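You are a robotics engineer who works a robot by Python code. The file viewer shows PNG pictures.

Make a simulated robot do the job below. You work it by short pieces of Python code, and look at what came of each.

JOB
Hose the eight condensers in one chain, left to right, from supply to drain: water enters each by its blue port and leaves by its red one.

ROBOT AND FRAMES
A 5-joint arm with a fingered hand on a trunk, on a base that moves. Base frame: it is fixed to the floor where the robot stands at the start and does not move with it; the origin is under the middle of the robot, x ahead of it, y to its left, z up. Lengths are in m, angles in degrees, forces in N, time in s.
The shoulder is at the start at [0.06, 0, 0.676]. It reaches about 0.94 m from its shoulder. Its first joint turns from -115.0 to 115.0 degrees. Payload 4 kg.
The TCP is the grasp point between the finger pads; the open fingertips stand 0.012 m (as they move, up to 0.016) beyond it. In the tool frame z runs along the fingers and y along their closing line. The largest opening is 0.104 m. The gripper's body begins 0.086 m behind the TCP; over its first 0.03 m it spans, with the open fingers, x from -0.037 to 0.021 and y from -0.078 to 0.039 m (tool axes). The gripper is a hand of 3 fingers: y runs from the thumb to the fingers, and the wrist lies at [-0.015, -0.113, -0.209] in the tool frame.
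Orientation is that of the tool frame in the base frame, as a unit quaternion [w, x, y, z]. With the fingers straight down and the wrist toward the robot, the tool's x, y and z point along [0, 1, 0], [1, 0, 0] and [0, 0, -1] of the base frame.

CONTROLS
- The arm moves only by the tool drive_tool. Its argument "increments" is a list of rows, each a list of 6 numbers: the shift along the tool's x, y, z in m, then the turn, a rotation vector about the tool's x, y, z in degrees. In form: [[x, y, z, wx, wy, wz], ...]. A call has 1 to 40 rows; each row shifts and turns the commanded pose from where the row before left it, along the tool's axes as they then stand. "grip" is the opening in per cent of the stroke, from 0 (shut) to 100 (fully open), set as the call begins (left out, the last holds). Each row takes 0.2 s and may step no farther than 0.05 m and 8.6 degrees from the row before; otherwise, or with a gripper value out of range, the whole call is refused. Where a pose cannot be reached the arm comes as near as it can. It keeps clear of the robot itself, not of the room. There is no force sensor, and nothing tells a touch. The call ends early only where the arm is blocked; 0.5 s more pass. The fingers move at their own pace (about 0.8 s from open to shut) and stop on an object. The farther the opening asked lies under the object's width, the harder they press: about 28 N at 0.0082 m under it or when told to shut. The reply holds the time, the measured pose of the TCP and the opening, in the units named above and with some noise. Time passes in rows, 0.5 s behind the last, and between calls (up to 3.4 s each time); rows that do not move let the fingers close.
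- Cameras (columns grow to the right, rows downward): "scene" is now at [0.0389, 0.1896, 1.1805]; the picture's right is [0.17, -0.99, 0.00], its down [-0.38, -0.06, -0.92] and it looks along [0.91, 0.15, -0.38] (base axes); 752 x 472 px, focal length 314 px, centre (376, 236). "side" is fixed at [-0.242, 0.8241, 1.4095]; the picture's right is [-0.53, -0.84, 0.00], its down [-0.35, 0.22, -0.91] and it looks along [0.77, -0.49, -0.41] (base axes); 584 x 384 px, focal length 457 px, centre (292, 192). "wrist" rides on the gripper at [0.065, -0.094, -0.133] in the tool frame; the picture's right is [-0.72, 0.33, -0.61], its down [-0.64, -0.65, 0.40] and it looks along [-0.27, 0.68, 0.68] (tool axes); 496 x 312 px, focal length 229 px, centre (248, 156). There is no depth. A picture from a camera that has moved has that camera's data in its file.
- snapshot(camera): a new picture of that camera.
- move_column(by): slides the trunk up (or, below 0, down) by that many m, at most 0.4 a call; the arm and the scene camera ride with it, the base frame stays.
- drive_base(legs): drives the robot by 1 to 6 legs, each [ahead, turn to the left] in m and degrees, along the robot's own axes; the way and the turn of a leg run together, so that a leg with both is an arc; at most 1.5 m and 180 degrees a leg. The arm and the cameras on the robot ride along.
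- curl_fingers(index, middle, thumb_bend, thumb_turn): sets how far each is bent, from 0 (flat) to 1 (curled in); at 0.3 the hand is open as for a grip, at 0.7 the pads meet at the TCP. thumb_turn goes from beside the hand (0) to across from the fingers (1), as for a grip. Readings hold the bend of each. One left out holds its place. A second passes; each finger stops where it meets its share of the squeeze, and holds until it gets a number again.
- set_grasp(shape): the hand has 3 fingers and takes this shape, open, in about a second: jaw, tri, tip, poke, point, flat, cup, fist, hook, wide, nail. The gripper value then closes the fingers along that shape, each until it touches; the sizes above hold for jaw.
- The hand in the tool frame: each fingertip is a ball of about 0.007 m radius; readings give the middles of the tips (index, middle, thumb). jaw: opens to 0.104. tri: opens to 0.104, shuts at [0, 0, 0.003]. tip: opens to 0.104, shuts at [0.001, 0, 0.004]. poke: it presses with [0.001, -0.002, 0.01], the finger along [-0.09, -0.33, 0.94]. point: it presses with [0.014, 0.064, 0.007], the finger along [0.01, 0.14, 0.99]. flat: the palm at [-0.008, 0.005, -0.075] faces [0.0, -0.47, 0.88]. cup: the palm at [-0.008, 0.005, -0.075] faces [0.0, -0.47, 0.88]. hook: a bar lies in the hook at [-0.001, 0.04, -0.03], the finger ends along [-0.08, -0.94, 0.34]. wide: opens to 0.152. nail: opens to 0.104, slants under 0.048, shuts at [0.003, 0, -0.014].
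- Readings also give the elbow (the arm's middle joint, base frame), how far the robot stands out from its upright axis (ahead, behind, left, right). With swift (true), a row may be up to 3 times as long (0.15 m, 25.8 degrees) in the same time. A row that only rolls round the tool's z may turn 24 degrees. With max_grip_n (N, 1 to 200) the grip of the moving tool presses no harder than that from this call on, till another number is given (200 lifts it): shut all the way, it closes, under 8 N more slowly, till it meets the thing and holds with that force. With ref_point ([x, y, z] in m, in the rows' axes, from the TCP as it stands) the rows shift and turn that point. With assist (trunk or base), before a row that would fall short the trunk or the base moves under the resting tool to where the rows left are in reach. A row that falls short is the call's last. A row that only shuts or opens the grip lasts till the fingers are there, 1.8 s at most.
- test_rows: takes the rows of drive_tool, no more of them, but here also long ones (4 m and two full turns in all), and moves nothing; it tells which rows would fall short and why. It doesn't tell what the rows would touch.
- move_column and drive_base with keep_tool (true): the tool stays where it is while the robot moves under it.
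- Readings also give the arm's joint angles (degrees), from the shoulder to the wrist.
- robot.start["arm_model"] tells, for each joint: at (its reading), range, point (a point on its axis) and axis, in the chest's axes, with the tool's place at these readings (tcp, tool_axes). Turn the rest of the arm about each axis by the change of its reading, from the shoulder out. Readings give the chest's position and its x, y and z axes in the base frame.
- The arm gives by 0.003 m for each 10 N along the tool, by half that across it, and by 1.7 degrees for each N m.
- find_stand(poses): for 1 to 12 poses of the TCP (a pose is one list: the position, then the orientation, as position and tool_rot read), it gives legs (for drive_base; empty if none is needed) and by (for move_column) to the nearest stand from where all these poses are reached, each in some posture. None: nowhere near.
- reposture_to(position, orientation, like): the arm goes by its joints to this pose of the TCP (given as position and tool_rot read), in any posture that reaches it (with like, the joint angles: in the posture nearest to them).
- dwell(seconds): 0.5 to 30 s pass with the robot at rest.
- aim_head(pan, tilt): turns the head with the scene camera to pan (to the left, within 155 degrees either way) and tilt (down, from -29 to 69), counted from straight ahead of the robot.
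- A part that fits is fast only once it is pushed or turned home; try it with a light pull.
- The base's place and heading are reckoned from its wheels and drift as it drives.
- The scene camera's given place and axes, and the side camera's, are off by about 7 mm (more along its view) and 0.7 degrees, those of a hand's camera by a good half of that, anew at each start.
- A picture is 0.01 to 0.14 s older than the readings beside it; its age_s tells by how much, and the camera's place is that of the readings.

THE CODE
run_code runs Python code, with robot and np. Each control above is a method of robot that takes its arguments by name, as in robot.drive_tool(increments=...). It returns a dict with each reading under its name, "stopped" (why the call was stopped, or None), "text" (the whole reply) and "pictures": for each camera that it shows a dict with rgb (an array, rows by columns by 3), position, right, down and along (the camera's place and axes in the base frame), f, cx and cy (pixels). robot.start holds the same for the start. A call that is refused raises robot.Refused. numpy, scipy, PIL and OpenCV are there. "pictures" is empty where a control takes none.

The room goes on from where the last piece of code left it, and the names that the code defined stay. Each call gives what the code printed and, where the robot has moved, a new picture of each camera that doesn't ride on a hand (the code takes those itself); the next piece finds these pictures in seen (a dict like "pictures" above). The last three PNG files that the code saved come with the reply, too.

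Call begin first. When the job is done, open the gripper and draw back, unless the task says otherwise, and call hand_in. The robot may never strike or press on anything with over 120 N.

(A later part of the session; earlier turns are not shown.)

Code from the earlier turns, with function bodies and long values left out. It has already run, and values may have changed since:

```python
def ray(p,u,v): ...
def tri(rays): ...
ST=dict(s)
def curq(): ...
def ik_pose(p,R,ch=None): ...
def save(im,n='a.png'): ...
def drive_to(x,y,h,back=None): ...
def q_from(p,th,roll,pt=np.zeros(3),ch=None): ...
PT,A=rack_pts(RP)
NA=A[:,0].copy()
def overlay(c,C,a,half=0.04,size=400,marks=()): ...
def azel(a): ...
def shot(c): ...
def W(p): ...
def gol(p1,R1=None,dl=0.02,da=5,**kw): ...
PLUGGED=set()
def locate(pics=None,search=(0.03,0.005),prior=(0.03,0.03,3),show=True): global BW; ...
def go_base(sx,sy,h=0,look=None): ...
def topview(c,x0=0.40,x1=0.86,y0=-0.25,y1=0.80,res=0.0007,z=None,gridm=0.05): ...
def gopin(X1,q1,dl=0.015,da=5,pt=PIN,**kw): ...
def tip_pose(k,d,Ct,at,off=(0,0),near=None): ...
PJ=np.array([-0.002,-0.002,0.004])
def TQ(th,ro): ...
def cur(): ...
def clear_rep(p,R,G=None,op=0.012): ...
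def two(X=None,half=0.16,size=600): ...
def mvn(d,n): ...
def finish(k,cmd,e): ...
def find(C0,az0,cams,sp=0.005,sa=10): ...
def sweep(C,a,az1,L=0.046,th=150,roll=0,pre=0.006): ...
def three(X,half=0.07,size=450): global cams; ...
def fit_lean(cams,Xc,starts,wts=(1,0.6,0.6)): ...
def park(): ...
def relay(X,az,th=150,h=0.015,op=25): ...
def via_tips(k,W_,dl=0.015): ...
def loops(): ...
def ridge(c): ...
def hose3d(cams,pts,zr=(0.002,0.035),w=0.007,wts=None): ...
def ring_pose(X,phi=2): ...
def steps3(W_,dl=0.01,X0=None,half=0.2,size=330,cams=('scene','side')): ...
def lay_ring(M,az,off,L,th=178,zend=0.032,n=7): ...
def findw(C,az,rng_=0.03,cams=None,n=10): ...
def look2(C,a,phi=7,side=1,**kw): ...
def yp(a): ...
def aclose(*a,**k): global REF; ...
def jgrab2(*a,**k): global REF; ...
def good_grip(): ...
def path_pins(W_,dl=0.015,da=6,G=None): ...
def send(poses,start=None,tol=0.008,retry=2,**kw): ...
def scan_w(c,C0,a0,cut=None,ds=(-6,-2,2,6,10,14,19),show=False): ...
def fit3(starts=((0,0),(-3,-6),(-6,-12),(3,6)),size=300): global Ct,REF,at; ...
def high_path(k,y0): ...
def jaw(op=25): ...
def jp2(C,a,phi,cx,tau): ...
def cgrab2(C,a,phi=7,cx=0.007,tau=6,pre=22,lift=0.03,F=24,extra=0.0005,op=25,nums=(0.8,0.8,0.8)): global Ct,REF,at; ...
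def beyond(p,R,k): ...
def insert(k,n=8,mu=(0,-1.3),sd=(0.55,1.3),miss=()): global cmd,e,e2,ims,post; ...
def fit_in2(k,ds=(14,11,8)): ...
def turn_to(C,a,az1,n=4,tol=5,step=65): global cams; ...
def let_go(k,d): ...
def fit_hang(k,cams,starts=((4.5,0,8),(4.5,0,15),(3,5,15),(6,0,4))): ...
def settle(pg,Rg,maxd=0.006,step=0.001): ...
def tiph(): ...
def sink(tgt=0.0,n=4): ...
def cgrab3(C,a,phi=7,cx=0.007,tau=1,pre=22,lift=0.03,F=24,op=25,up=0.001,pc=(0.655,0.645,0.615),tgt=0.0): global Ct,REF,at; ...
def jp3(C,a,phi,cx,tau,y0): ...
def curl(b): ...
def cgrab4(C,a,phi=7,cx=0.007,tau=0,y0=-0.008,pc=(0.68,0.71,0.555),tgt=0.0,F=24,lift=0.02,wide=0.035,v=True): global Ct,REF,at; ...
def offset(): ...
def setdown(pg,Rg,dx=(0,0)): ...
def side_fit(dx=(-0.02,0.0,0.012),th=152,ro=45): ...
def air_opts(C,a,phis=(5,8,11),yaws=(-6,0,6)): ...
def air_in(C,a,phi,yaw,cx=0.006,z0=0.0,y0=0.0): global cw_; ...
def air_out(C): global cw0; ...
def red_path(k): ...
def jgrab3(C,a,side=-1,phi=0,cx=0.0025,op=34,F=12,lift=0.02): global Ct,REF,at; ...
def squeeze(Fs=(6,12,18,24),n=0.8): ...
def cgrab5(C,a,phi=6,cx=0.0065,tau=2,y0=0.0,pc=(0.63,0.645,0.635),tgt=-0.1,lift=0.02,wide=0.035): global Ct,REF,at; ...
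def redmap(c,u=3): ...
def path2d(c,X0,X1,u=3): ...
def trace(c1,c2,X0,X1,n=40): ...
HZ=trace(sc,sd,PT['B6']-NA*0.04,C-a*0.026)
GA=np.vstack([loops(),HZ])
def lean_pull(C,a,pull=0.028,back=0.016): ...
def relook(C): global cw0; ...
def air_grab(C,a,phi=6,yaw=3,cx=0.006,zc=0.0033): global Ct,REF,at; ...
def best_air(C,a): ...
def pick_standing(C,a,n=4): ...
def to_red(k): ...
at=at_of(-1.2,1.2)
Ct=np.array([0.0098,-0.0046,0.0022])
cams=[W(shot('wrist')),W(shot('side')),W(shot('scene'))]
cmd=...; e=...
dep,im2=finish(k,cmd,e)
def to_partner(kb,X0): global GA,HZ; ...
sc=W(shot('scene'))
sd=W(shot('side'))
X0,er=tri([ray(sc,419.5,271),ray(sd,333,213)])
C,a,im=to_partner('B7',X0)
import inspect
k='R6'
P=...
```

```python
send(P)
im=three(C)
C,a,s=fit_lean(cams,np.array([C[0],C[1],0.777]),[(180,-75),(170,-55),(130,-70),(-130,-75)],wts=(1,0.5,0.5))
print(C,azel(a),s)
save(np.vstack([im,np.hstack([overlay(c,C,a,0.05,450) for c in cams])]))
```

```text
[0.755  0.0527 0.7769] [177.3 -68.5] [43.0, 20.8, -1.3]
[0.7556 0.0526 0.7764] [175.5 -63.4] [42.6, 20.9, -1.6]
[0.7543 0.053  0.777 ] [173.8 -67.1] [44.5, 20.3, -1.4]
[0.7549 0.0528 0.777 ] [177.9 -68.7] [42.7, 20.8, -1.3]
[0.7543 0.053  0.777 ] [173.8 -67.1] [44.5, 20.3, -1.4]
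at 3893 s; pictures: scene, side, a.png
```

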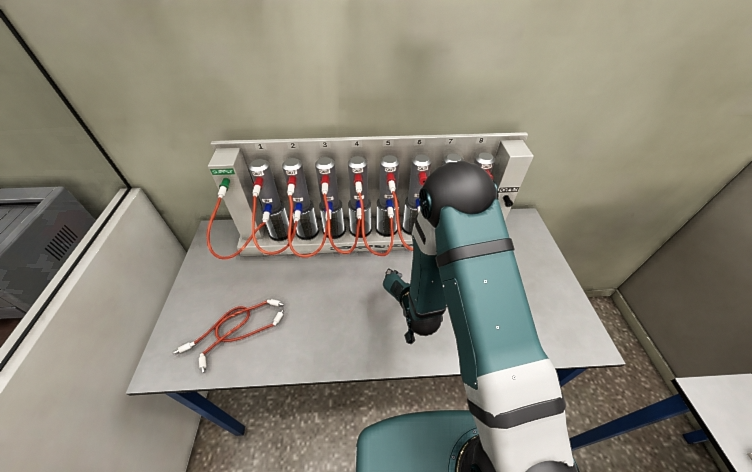

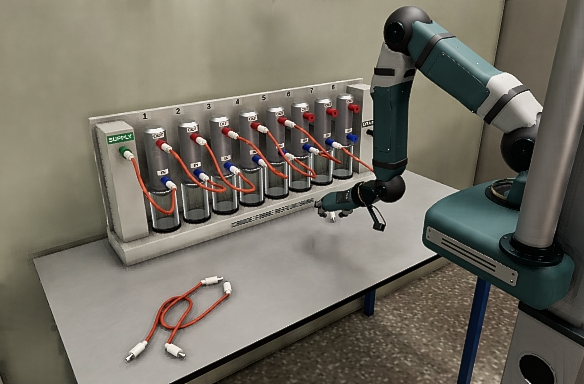

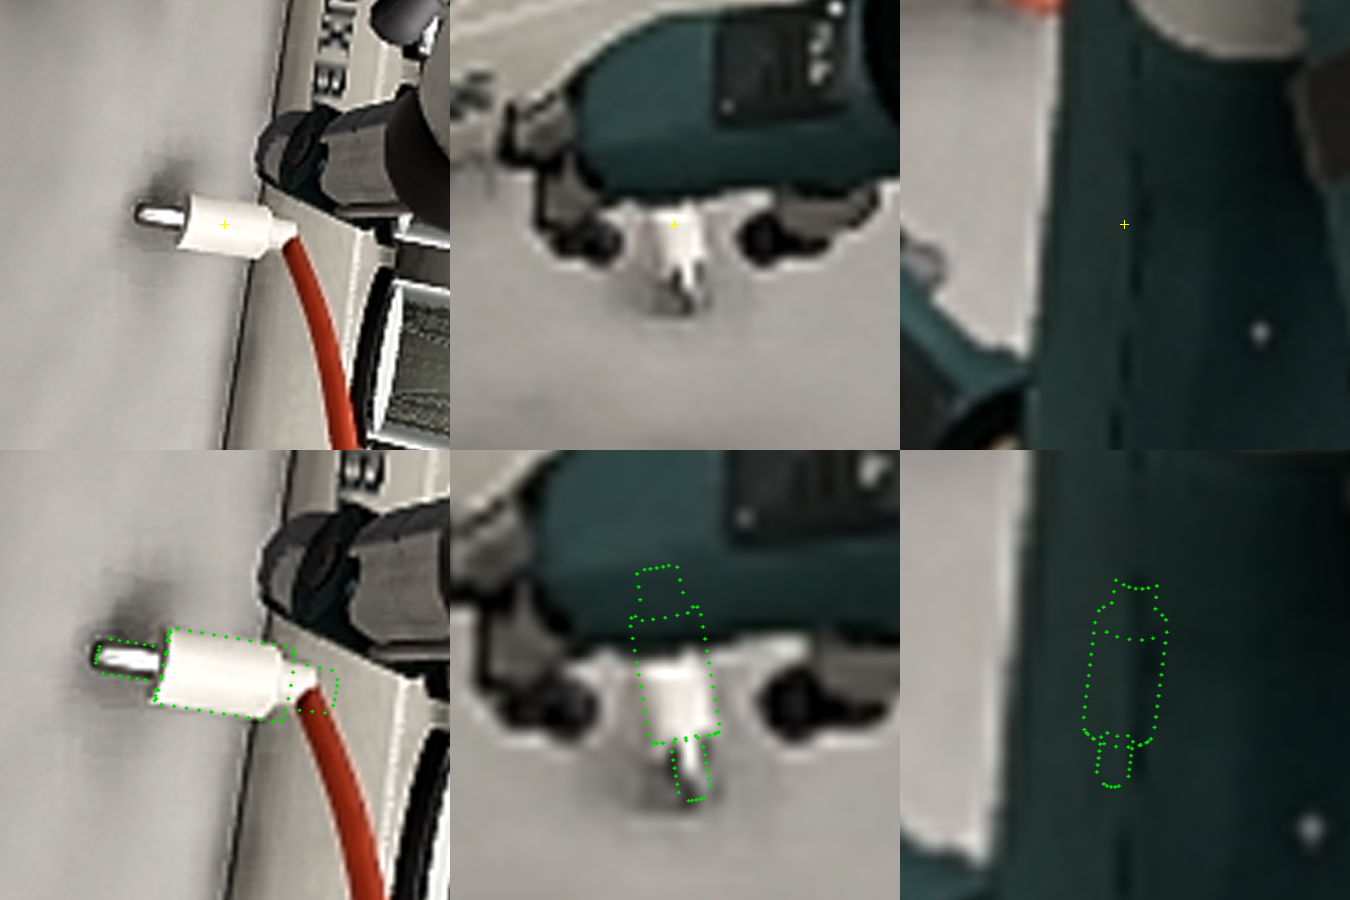

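```python
ok,C,a,im=pick_standing(C,a); print(ok,ST['finger_gap']); save(im)
```

```text
== step 0 [0.7543 0.053  0.777 ] [173.8 -67.1] (3, 1)
[ -6.  64. 117. -66. -84.] table 14 rack 84
check d [ 1.5 -2.2  1.6] [164.7 -71.2] score 21 -> 43 of 54
check d [ 2.  -1.5  1.4] [163.3 -69.3] score 22 -> 38 of 54
check d [ 1.6 -0.3  1.5] [156.1 -72.5] score 25 -> 37 of 50
in tool [3.9 0.2 4.1] [8.3 6.4] prior [ 6.  -0.1  3.3]
shift [-1.3  0.1  0.5]
near gap 0.0215 [[5.9, 17.4, 4.3], [-10.7, 15.3, 3.8], [1.4, -18.9, 2.9]] [0.62, 0.63, 0.62, 1.0]
touch gap 0.0154 [[5.5, 15.5, 3.6], [-10.5, 11.5, 4.8], [0.7, -16.4, 3.3]] [0.64, 0.67, 0.64, 1.0]
F6 gap 0.0001 [[5.8, 7.5, 2.1], [-10.2, -2.2, -4.3], [1.5, -4.6, 0.7]] [0.71, 0.74, 0.68, 1.0]
[0.758  0.0493 0.7762] [170.9 -61.7] [35.4, 39.5, 46.0]
[0.758  0.0493 0.7762] [170.8 -61.8] [35.5, 39.6, 46.0]
[0.7582 0.0493 0.7762] [170.8 -61.9] [35.3, 39.5, 46.6]
== step 1 [0.758  0.0493 0.7762] [170.8 -61.8] (3, 1)
[ -6.  62. 117. -58. -82.] table 13 rack 79
check d [ 0.8 -2.4  1.4] [152.9 -63.2] score 19 -> 39 of 53
check d [-0.  -2.9  0.8] [151.1 -63.2] score 18 -> 32 of 52
check d [0.7 2.4 2.5] [163.5 -67.8] score 17 -> 28 of 50
in tool [3.7 1.5 1.6] [5.7 7.5] prior [ 6.  -0.4  3.5]
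shift [-1.4  0.8 -1. ]
near gap 0.0214 [[5.9, 18.7, 3.4], [-10.6, 15.2, 4.3], [1.2, -18.1, 3.6]] [0.62, 0.63, 0.61, 1.0]
touch gap 0.0163 [[5.9, 14.1, 4.4], [-11.2, 10.7, 4.4], [0.7, -16.1, 3.3]] [0.64, 0.67, 0.63, 1.0]
F6 gap 0.0 [[5.1, 5.4, 2.0], [-11.5, -2.2, -3.9], [2.3, -3.8, -0.1]] [0.71, 0.74, 0.67, 1.0]
[0.7623 0.0464 0.776 ] [162.3 -61. ] [42.0, 41.5, 30.9]
[0.7608 0.0461 0.777 ] [152.5 -67.2] [41.8, 35.3, 25.5]
[0.7601 0.0467 0.7772] [161.2 -66.4] [35.5, 39.7, 29.9]
== step 2 [0.7623 0.0464 0.776 ] [162.3 -61. ] (3, 1)
[ -5.  62. 116. -58. -78.] table 14 rack 74
check d [ 1.  -1.  -0.6] [153.5 -64.1] score 29 -> 38 of 54
check d [ 0.5 -0.  -0. ] [154.2 -64.1] score 32 -> 34 of 54
check d [ 0.9 -1.2  0.5] [153.7 -64.3] score 19 -> 32 of 49
in tool [ 3.9 -0.2  3.7] [5.8 5.3] prior [5.  0.5 2.8]
shift [-1.7  0.1  0.1]
near gap 0.0217 [[6.3, 18.6, 4.6], [-11.2, 15.1, 4.4], [1.5, -18.9, 3.0]] [0.62, 0.64, 0.62, 1.0]
touch gap 0.0165 [[6.4, 16.0, 3.2], [-10.7, 11.2, 3.9], [0.5, -15.9, 3.0]] [0.64, 0.67, 0.64, 1.0]
F6 gap 0.0003 [[5.8, 6.2, 1.7], [-10.3, -0.9, -4.2], [2.2, -3.2, 0.4]] [0.71, 0.74, 0.73, 1.0]
[0.7656 0.0448 0.7759] [173.2 -63.5] [37.7, 43.3, 30.6]
[0.765  0.0448 0.7761] [172.8 -65.3] [39.2, 41.5, 29.2]
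[0.7649 0.0449 0.7762] [173.  -65.6] [38.8, 41.8, 29.2]
== step 3 [0.7656 0.0448 0.7759] [173.2 -63.5] (3, 1)
[ -5.  63. 115. -59. -83.] table 13 rack 72
check d [ 0.9 -1.2  0.2] [165. -67.] score 30 -> 44 of 54
check d [ 1.7 -2.2 -0.4] [164.9 -65.7] score 22 -> 36 of 54
check d [ 0.9 -0.7  1.3] [159.9 -67.4] score 21 -> 36 of 50
in tool [ 4.2 -1.3  4. ] [7.3 4.6] prior [ 5.9 -0.8  3.6]
shift [-1.1 -1.1  0.5]
near gap 0.0219 [[5.9, 17.8, 4.2], [-10.9, 15.3, 3.4], [-0.1, -18.2, 3.4]] [0.62, 0.64, 0.61, 1.0]
touch gap 0.0163 [[5.9, 15.2, 3.6], [-10.8, 11.6, 4.5], [0.1, -16.1, 2.7]] [0.64, 0.66, 0.64, 1.0]
F6 gap 0.0 [[7.1, 7.8, 3.8], [-10.7, 4.4, 0.9], [0.9, -3.8, -0.1]] [0.7, 0.72, 0.65, 1.0]
[0.7696 0.0422 0.7759] [-173.9  -63.7] [43.5, 40.9, 27.9]
[0.7696 0.0422 0.776 ] [-173.   -64.7] [43.1, 41.4, 27.2]
[0.7696 0.0422 0.7759] [-173.4  -64.1] [43.1, 41.3, 27.6]
False 0.0464
at 3963 s; pictures: scene, side
```

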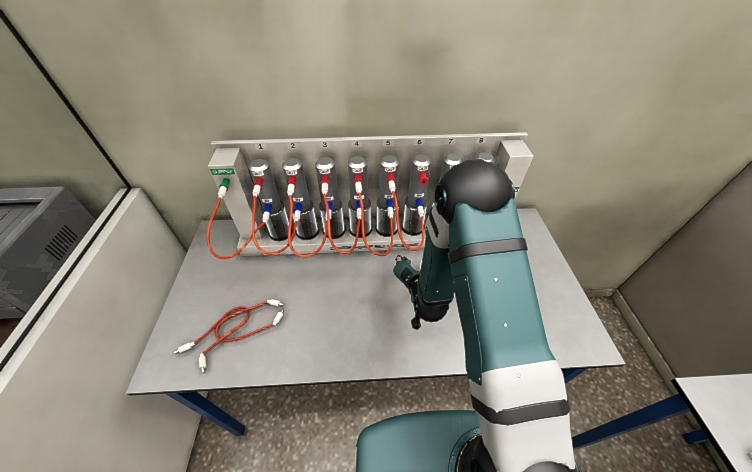

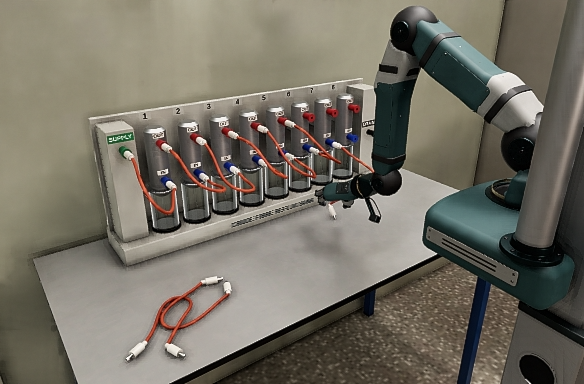

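```python
print(im.shape)
save(im[:1200]); 
```

```text
(2400, 1200, 3)
at 3963 s; pictures: a.png
```

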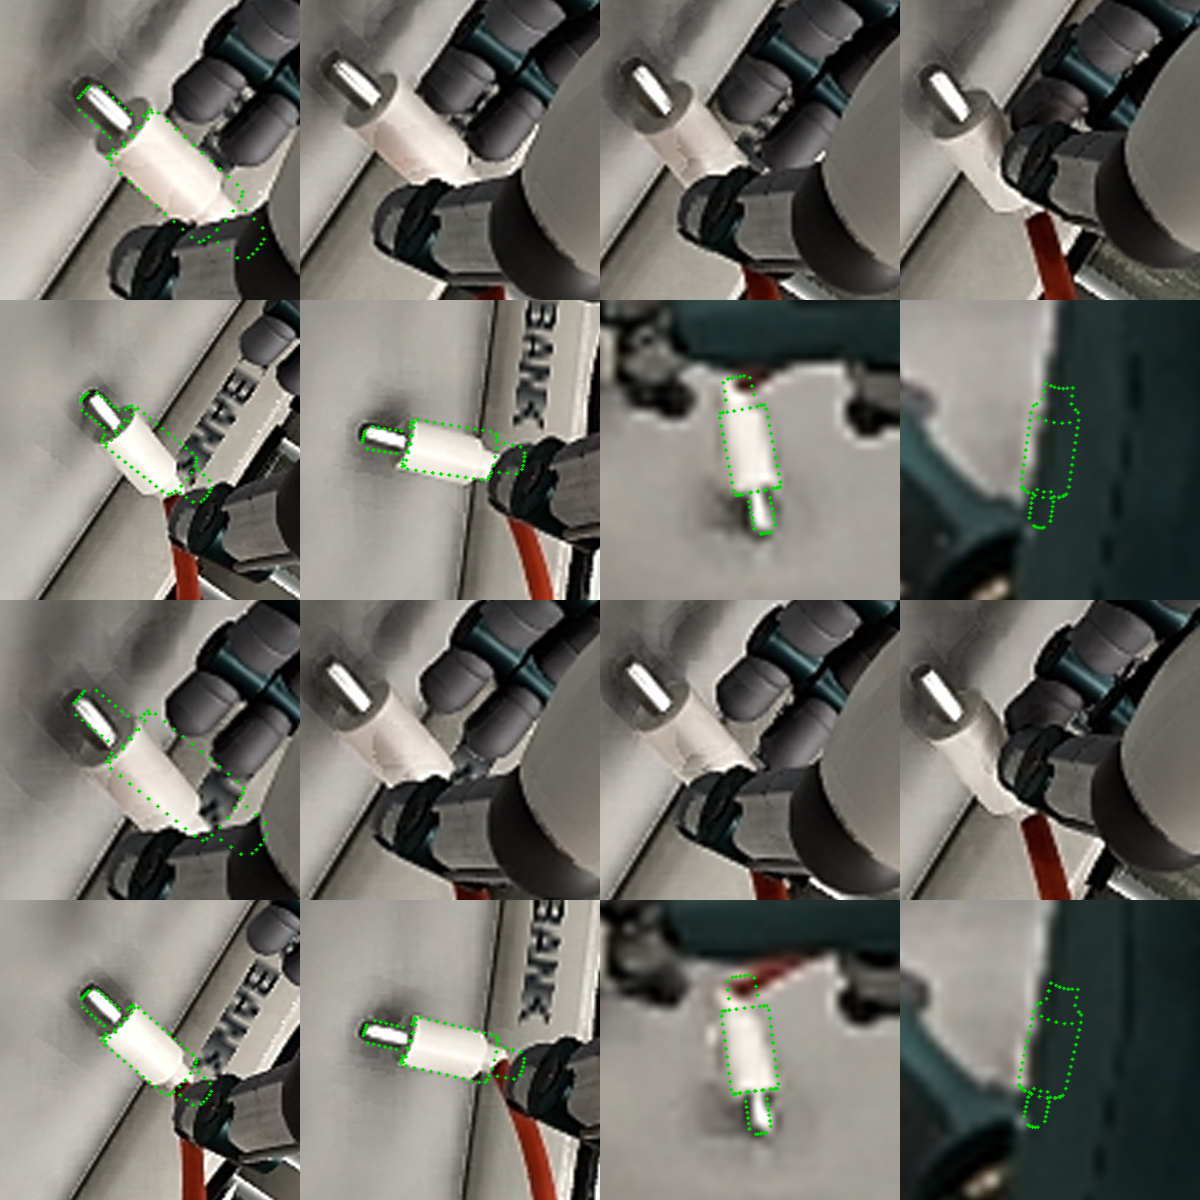

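```python
save(im[1200:])
```

```text
at 3963 s; pictures: a.png
```

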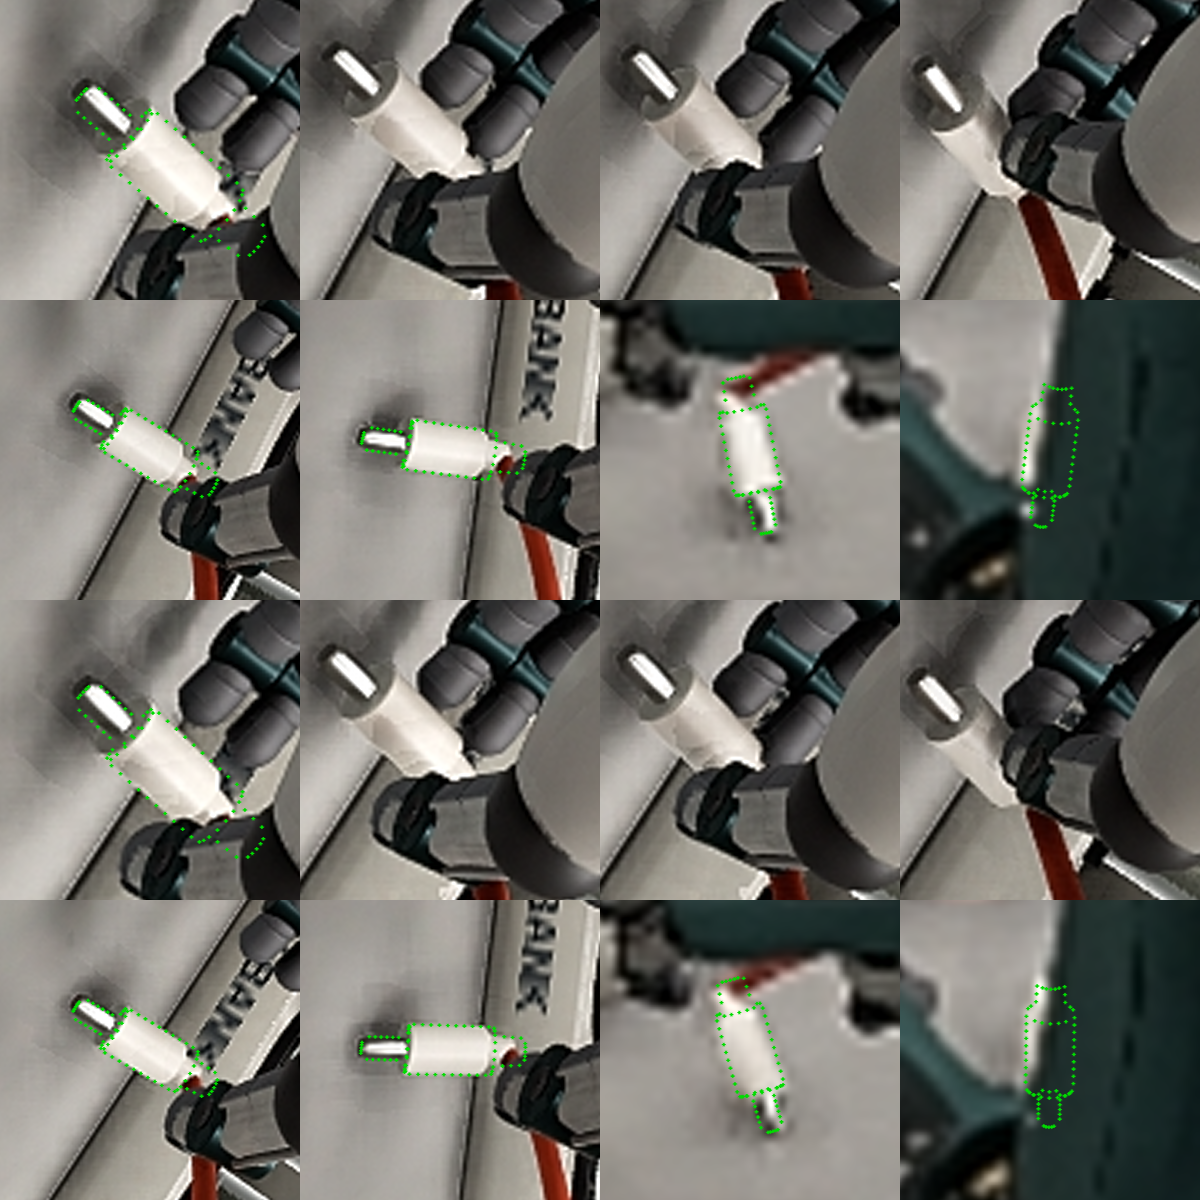

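```python
o=best_air(C,a); print(o,C,azel(a))
ims=air_grab(C,a,*o,zc=0.0012); save(np.hstack(ims))
```

```text
(3, 1) [0.7696 0.0422 0.7759] [-173.9  -63.7]
[ -5.  63. 114. -58. -89.] table 10 rack 67
check d [1.1 0.  1. ] [-178.9  -68.1] score 34 -> 42 of 53
check d [ 1.4 -0.3  1.2] [179.2 -68.7] score 25 -> 34 of 52
check d [ 1.3 -0.9  1.4] [177.5 -67.4] score 23 -> 34 of 49
in tool [ 4.2 -0.5  1.9] [6.  4.2] prior [6.  0.1 1. ]
shift [-1.1 -0.3  0.3]
near gap 0.0221 [[5.6, 18.4, 4.3], [-10.2, 15.1, 4.4], [-0.1, -18.6, 2.9]] [0.62, 0.64, 0.61, 1.0]
touch gap 0.0164 [[5.6, 14.4, 4.2], [-11.9, 11.4, 4.0], [1.3, -15.4, 2.4]] [0.64, 0.67, 0.63, 1.0]
F24 gap 0.0104 [[7.9, 7.6, 2.1], [-12.7, 2.8, -1.1], [2.3, -16.6, 4.0]] [0.71, 0.72, 0.68, 1.0]
at 3977 s; pictures: scene, side, a.png
```

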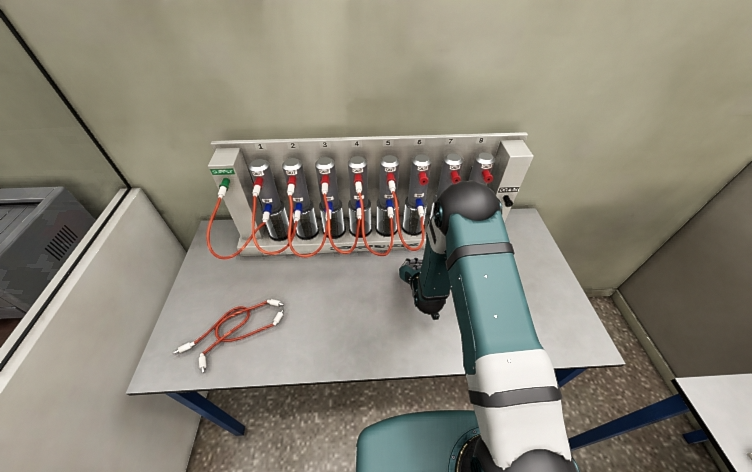

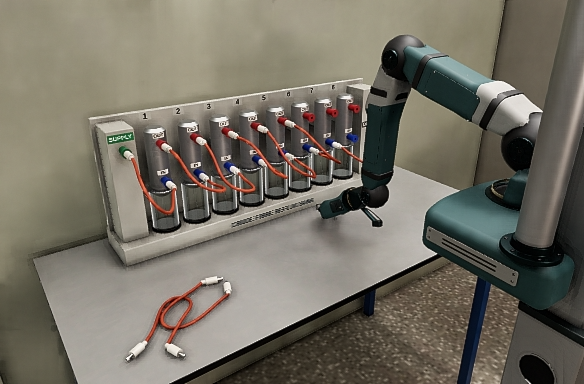

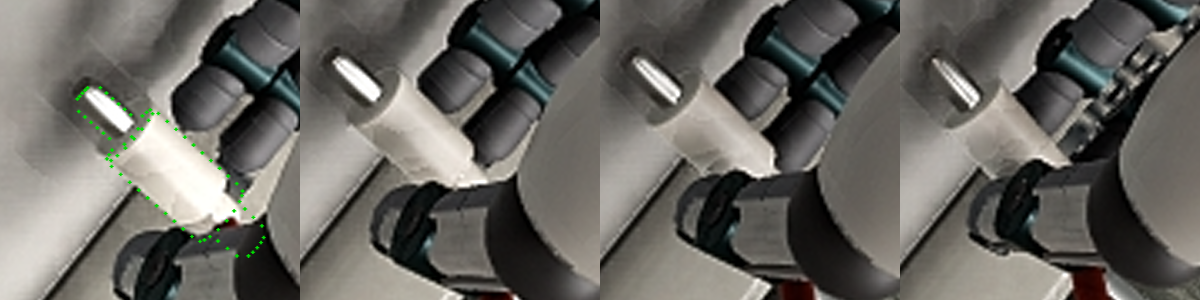

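```python
save(to_red(k)); print(Ct,at,yp(at))
```

```text
clear 11
top gap 0.0105 [[7.9, 7.6, 2.1], [-12.2, 2.0, -1.9], [3.2, -17.3, 4.3]] [0.7, 0.73, 0.68, 1.0]
in hand [10.3 -4.3  2.3] yaw 6.6 phi -6.4 beta -1.1 [45.2, 51.9, 47.6] gap 0.0105 [81, 69, 77, 83, 84, 65]
offset -0.4
[ 0.0103 -0.0043  0.0023] [ 0.9871  0.1153 -0.1112] (np.float64(6.623036305264231), np.float64(-6.429935003506006))
at 3988 s; pictures: scene, side, a.png
```

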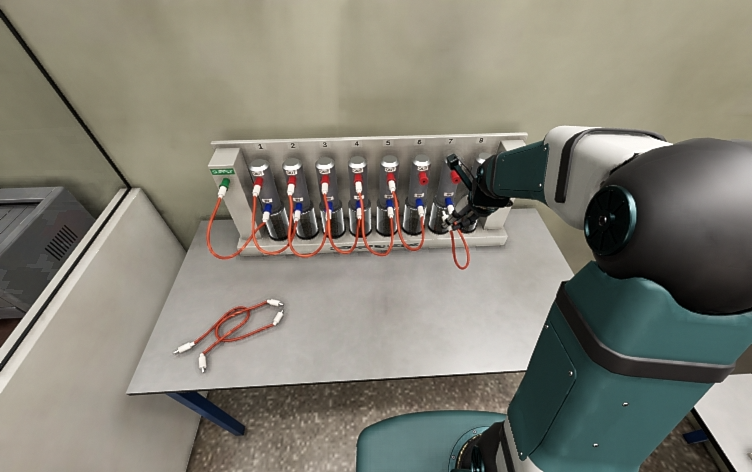

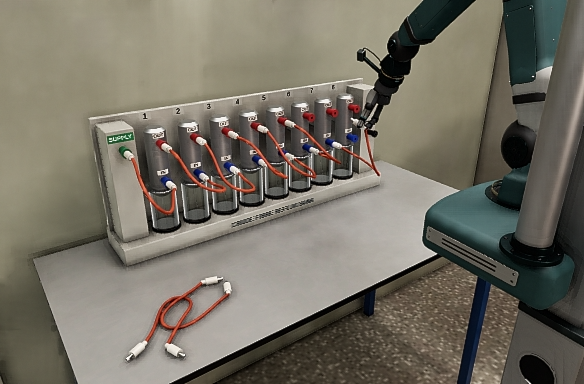

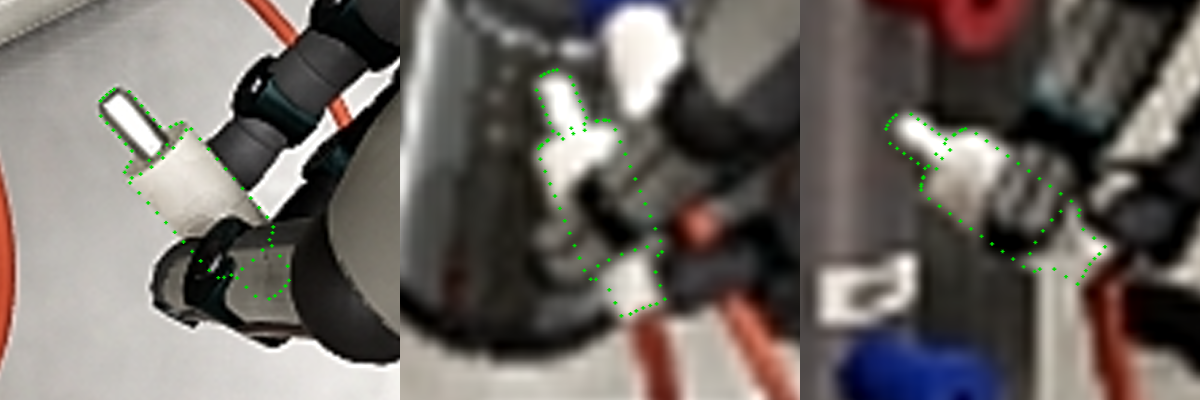

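```python
for d in (0.05,0.014,0,-0.014):
    o=tip_pose(k,d,Ct,at,off=(0,0),near=np.array([-10,30,70,70,95])); print(d,o[0].round(3),o[2].round(0),o[3:],clear_rep(o[0],o[1],loops()))
```

```text
0.05 [0.778 0.048 1.05 ] [ 2. 37. 76. 68. 77.] (np.float64(31.879317972061727),) table 276 rack -4 hose 85
0.014 [0.814 0.05  1.05 ] [ 2. 44. 65. 73. 77.] (np.float64(21.407215219000143),) table 276 rack -40 hose 71
0 [0.827 0.051 1.05 ] [ 1. 47. 59. 75. 77.] (np.float64(17.32491831106364),) table 276 rack -54 hose 70
-0.014 [0.841 0.052 1.05 ] [ 1. 50. 53. 78. 77.] (np.float64(13.237649178097033),) table 276 rack -68 hose 71
at 3988 s; pictures: none, as the robot has not moved
```

```python
via_tips(k,[(0.05,-0.005,0.004),(0.014,0,0)])
done,im=insert(k,n=6,mu=(0,-0.5),sd=(0.7,1.2)); print(done,PLUGGED); save(im)
```

```text
peck (np.float64(0.0), np.float64(-0.6)) from [-2.6  0.2 -0.9] rigid [ 1.   0.  -0.1] seen [ 1.   0.  -0.1] [-0.2  0.3] 45.2 0.0105
entered True
start rigid [ 1.   0.  -0.1] seen [ 1.   0.  -0.2] [-0.2  0.3] 45.0 0.0105
cmd 4.3 rigid [ 2.5  0.1 -0.7] seen [ 2.6  0.2 -0.9] [-0. -0.] 43.4 0.0105
cmd 6.8 rigid [ 4.3  0.  -0.2] seen [ 4.3  0.1 -0.5] [ 0.  -0.6] 45.1 0.011
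cmd 9.3 rigid [ 6.6 -0.1  0.2] seen [ 6.7  0.1 -0.2] [ 0.  -0.7] 37.4 0.011
cmd 11.3 rigid [ 7.9  0.6 -0.3] seen [ 7.7  0.2 -0.1] [-0.4  0.1] 35.7 0.011
cmd 13.3 rigid [ 9.1  0.2 -0.7] seen [ 8.4  0.2 -0.5] [-0.  -0.1] 32.8 0.0111
cmd 15.3 rigid [10.2  0.4 -0.6] seen [ 8.9  0.3 -0.4] [-0.  -0.6] 30.9 0.0109
cmd 17.3 rigid [11.3  0.5 -0.3] seen [11.3  0.2  0.2] [-0.4  0.6] 23.2 0.0113
cmd 19.3 rigid [14.5  0.6 -0.2] seen [14.5  0.3 -0. ] [-0.2  0.1] 19.8 0.0113
cmd 21.3 rigid [15.7  0.4 -0.9] seen [15.6  0.2 -0.8] [-0.1 -0.3] 19.9 0.0113
relaxed rigid [14.7  0.4 -0.6] seen [14.9  0.1 -0.3] [-0.4  0.7] 18.8 0.0112
pull rigid [14.1  0.3 -0.5] seen [14.2  0.1 -0. ] [-0.5  0.9] 18.7 0.0111
R6 tip [13.6 -0.2  0.8] ang [-0.   2.4] [28.4]
seat 13.619065087072144
True {'B3', 'R4', 'B2', 'R6', 'B5', 'R1', 'S', 'B1', 'R3', 'B6', 'B4', 'R2', 'B7', 'R5'}
at 4004 s; pictures: scene, side, a.png
```

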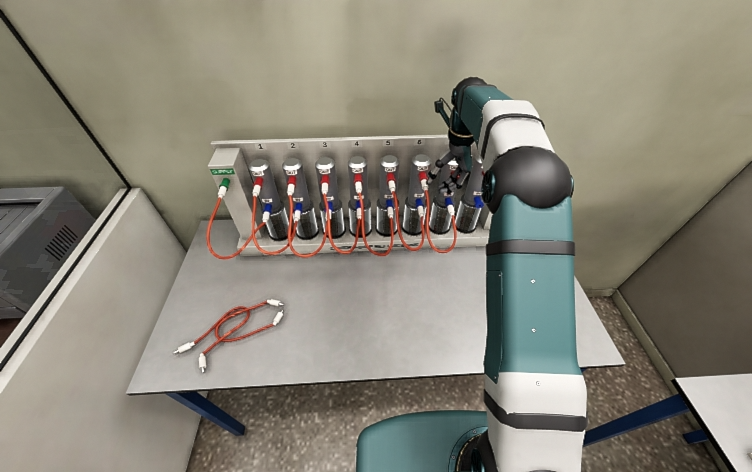

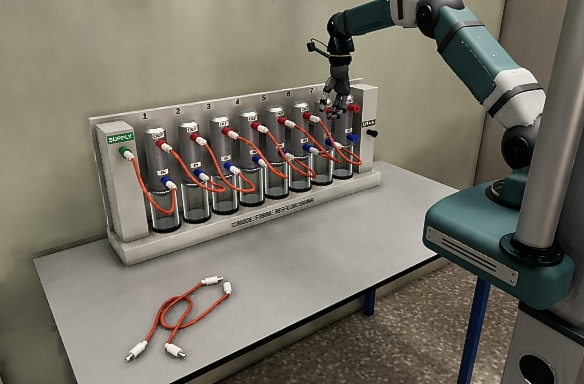

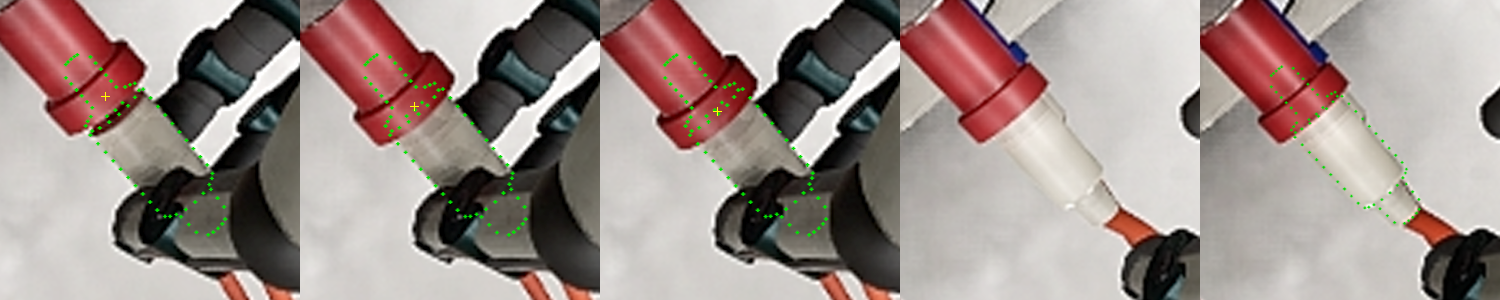

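```python
mvn([-20,-5,40],4); p,R=cur(); gol(np.array([p[0]-0.08,p[1]-0.01,1.14]),dl=0.02); print(cur()[0],curq().round(0))
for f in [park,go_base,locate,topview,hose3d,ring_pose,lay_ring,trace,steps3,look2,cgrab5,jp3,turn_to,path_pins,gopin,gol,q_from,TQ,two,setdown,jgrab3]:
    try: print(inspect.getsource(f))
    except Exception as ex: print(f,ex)
```

```text
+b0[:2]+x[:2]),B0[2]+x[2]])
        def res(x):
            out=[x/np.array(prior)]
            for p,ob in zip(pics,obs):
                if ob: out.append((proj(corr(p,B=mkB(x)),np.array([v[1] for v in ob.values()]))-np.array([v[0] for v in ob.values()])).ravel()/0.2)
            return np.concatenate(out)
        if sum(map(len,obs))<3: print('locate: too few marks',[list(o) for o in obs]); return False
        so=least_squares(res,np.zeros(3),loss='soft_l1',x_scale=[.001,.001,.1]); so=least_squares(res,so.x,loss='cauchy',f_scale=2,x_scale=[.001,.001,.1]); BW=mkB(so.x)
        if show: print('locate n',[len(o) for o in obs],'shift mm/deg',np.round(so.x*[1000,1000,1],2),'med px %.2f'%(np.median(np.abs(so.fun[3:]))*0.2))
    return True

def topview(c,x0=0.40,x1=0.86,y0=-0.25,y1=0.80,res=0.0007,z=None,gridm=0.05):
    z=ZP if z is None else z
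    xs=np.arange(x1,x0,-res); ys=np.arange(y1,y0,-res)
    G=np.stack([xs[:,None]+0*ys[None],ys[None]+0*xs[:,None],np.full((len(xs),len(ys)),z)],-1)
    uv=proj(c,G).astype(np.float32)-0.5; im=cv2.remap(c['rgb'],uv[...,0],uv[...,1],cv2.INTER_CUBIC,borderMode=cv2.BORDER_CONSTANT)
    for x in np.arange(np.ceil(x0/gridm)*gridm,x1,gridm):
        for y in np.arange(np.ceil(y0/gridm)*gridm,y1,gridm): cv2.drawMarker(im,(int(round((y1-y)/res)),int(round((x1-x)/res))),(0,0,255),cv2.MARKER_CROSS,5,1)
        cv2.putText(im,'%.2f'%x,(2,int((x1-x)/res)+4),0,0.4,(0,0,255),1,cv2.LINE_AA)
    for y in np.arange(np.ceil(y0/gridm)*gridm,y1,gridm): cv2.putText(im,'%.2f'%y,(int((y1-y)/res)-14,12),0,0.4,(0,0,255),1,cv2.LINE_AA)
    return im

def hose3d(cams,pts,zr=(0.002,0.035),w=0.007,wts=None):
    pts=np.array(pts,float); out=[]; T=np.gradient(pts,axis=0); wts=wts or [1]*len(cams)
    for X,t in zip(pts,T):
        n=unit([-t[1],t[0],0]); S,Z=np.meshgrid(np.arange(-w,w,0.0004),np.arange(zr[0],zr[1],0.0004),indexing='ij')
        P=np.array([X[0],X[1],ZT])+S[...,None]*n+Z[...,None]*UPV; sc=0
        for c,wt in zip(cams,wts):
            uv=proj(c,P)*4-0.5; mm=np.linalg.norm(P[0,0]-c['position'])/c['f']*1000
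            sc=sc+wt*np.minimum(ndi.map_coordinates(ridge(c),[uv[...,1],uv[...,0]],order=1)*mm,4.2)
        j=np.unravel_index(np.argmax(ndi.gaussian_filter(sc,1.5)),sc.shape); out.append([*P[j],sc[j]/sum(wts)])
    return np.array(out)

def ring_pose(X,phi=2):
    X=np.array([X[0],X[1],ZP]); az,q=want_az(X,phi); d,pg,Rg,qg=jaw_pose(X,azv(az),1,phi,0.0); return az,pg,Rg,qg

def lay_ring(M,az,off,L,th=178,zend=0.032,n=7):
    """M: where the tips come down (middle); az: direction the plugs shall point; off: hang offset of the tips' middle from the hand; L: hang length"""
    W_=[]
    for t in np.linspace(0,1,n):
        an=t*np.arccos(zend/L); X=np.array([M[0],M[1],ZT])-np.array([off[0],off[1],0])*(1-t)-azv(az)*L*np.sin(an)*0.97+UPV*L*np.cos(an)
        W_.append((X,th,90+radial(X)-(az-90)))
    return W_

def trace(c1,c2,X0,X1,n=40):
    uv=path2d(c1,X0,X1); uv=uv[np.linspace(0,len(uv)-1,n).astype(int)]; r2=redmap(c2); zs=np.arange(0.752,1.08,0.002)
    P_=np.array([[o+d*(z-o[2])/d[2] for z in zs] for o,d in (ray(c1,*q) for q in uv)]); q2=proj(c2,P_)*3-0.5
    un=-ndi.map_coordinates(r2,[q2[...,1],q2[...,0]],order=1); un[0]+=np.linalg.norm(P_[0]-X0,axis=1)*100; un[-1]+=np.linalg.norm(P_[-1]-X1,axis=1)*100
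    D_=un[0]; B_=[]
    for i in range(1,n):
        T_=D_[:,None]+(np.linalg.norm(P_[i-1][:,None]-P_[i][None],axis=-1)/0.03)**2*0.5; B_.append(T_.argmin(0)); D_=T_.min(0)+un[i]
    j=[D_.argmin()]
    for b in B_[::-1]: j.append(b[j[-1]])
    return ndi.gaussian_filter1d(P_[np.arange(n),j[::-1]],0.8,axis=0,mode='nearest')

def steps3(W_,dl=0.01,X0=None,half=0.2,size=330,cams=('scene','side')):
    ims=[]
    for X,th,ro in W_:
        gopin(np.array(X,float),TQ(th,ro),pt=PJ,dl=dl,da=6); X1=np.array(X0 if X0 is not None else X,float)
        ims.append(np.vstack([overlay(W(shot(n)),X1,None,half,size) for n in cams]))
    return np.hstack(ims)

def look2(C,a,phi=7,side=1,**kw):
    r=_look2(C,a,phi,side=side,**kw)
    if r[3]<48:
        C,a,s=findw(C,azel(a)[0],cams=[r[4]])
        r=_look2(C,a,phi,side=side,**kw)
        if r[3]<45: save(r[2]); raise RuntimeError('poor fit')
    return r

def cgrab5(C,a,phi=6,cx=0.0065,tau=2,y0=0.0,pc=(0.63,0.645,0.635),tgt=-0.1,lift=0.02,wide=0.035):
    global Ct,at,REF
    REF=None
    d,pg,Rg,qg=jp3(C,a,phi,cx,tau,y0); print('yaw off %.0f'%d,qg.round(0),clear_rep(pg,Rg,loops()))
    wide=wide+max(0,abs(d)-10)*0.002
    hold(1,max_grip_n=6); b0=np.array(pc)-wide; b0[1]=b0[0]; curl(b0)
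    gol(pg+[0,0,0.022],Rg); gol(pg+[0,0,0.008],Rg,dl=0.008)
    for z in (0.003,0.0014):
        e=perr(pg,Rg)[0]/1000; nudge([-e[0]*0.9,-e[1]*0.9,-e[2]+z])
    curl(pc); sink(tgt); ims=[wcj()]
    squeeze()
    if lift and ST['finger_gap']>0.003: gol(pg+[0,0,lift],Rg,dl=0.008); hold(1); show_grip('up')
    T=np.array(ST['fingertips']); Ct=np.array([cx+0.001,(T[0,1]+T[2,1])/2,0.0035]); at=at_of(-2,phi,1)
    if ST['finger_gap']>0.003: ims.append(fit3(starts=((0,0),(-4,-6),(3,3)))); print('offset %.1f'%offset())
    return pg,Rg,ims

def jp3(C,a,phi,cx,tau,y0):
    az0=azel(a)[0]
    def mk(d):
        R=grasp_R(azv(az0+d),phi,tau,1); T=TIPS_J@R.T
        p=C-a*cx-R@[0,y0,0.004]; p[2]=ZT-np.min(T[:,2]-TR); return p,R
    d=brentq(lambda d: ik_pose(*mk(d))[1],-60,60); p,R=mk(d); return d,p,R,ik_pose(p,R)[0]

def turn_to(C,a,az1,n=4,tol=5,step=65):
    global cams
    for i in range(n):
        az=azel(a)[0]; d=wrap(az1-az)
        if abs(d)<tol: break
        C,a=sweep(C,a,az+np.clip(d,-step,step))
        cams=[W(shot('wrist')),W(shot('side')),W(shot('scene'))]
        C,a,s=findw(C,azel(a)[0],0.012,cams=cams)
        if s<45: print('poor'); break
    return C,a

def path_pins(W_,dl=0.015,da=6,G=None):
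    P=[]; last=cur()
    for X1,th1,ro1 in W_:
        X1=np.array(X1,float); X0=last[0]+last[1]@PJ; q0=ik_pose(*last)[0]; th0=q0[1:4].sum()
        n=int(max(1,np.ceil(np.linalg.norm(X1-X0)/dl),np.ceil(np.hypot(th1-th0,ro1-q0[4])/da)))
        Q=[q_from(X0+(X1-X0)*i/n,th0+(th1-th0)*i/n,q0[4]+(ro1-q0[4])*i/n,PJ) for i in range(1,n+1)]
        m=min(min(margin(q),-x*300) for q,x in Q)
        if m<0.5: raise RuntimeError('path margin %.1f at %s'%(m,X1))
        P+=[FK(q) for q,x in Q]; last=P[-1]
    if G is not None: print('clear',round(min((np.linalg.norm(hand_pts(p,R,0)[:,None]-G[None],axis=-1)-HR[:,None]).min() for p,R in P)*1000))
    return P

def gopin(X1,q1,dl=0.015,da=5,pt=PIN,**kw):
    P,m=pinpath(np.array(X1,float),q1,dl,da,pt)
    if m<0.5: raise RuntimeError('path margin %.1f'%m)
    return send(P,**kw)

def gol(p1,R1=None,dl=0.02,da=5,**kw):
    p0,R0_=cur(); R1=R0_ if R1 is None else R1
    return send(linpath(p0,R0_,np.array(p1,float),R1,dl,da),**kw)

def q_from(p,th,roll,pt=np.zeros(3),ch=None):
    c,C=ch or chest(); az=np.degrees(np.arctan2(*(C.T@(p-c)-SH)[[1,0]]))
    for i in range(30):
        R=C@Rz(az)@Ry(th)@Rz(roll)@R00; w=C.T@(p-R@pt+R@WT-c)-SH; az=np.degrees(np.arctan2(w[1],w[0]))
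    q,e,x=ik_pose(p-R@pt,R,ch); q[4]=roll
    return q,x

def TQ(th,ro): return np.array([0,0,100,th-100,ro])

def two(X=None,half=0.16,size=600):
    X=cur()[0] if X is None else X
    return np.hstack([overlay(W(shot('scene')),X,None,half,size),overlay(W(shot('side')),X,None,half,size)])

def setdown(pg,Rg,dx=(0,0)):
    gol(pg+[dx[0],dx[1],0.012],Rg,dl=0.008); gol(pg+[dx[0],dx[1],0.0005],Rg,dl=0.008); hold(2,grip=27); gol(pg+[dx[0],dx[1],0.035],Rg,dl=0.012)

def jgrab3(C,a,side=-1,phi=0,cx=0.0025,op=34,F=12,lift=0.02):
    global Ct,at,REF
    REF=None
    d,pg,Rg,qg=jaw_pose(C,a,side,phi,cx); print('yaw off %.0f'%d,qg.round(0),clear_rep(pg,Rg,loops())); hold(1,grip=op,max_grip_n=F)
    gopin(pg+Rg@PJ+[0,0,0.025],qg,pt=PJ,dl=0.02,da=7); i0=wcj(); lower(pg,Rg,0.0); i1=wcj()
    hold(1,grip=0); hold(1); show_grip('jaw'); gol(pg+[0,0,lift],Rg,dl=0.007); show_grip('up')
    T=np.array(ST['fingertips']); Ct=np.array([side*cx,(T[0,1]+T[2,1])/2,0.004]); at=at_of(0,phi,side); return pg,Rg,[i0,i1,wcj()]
at 4007 s; pictures: scene, side
```

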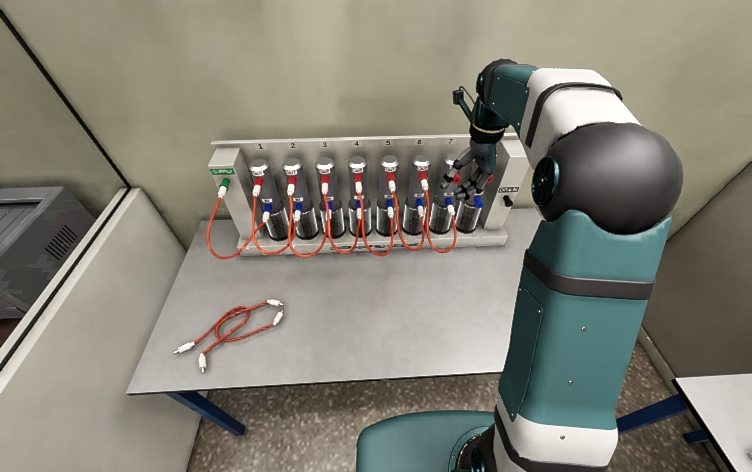

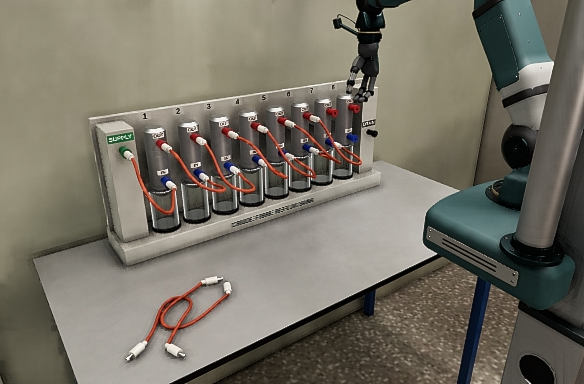

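```python
print(cur()[0],curq().round(0))
sc=W(shot('scene')); sd=W(shot('side'))
save(np.hstack([topview(c,0.38,0.74,0.40,0.82,res=0.0006) for c in (sc,sd)]))
```

```text
[0.7251 0.0196 1.1405] [ 5. 24. 82. 75. 73.]
at 4007 s; pictures: a.png
```

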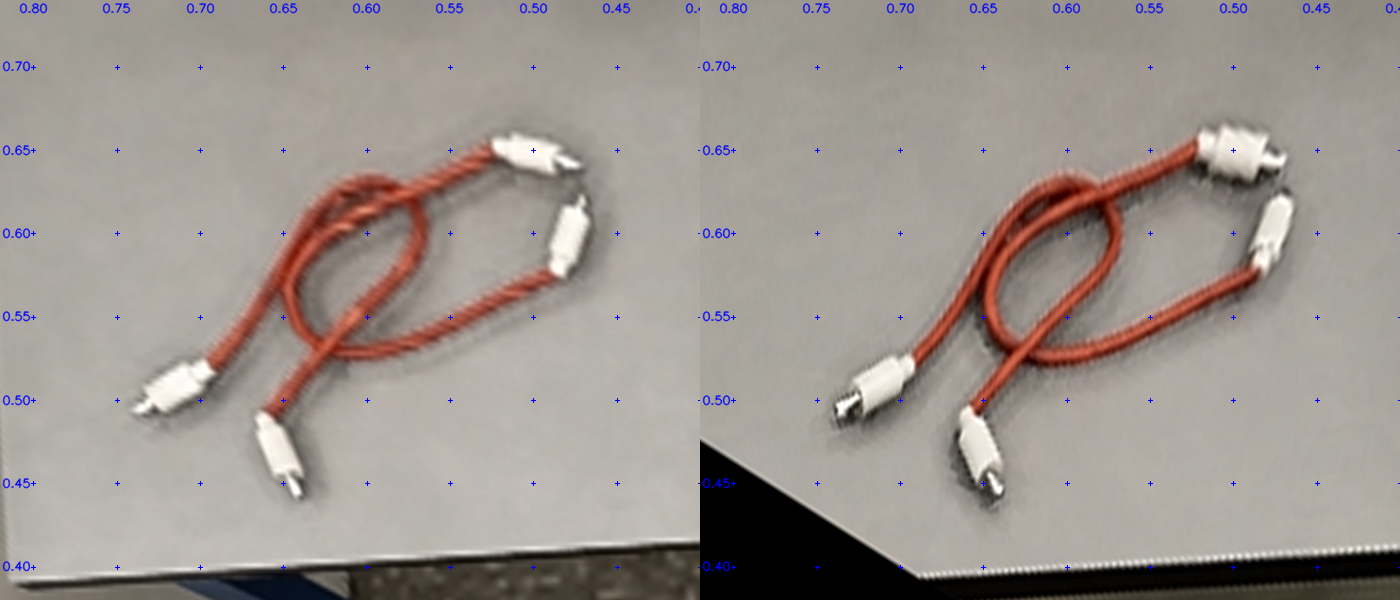

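```python
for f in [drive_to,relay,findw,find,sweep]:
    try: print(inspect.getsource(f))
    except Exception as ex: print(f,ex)
park(); print(cur()[0],curq().round(0))
```

```text
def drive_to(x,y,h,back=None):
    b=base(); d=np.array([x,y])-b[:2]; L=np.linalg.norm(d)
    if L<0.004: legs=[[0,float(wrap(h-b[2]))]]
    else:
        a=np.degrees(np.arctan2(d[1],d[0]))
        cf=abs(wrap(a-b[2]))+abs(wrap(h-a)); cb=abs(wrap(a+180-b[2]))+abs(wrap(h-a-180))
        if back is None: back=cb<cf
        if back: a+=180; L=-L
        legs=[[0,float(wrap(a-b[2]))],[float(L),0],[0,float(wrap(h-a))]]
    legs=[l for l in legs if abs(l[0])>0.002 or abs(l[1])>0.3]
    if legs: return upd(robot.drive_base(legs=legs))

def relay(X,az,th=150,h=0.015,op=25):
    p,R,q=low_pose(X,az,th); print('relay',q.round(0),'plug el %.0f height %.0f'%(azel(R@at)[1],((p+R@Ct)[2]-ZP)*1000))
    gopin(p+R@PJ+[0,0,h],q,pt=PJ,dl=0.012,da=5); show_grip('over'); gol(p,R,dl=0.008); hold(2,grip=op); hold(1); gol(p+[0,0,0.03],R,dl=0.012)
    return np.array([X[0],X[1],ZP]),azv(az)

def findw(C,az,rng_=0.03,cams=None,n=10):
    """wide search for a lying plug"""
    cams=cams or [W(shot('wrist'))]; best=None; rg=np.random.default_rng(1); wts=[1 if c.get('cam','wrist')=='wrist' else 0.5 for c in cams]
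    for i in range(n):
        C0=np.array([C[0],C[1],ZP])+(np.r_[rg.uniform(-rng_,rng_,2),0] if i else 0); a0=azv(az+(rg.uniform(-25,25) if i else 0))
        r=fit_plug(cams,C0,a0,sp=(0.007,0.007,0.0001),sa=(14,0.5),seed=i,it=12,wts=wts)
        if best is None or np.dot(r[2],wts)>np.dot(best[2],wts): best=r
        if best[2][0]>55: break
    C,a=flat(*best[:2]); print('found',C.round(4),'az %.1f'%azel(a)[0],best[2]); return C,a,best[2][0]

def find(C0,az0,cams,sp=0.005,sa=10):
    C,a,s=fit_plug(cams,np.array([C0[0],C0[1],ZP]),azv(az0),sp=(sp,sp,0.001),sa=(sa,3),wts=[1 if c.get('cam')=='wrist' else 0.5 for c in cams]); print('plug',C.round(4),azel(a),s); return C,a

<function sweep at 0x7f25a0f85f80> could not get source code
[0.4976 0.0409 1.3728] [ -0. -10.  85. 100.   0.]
at 4012 s; pictures: scene, side
```

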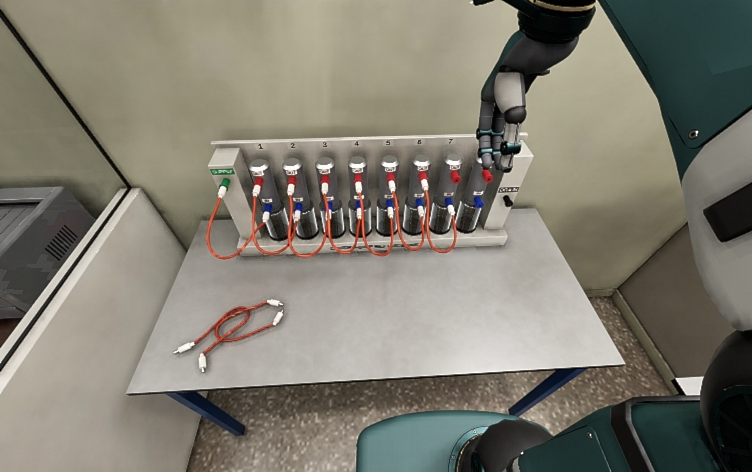

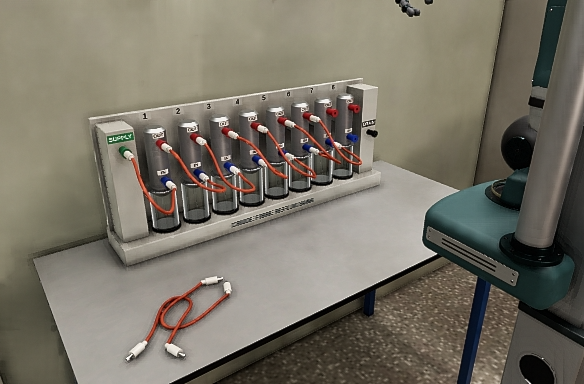

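```python
cams=[W(shot('scene')),W(shot('side'))]
PL={}
for n,(x,y,az) in dict(bf=(0.508,0.715,115),bn=(0.468,0.652,203),df=(0.647,0.50,-104),dn=(0.60,0.477,-15)).items():
    C_,a_,s=findw((x,y),az,0.004,cams=cams,n=3); PL[n]=(C_,a_)
go_base(0.18,0.44,0)
```

```text
found [0.5082 0.7147 0.7585] az 121.0 [62.3, 62.6]
found [0.4685 0.6521 0.7585] az -156.4 [62.2, 64.2]
found [0.6476 0.4981 0.7585] az -102.9 [58.2, 62.3]
found [0.5987 0.4783 0.7585] az -17.8 [60.9, 50.8]
locate n [10] shift mm/deg [-12.17  -5.44   0.26] med px 0.11
locate n [10] shift mm/deg [ 0.02  0.02 -0.  ] med px 0.11
shoulder [0.1824 0.4398 1.1421] [ 0.1224  0.4404 -0.5407]
at 4024 s; pictures: scene, side
```

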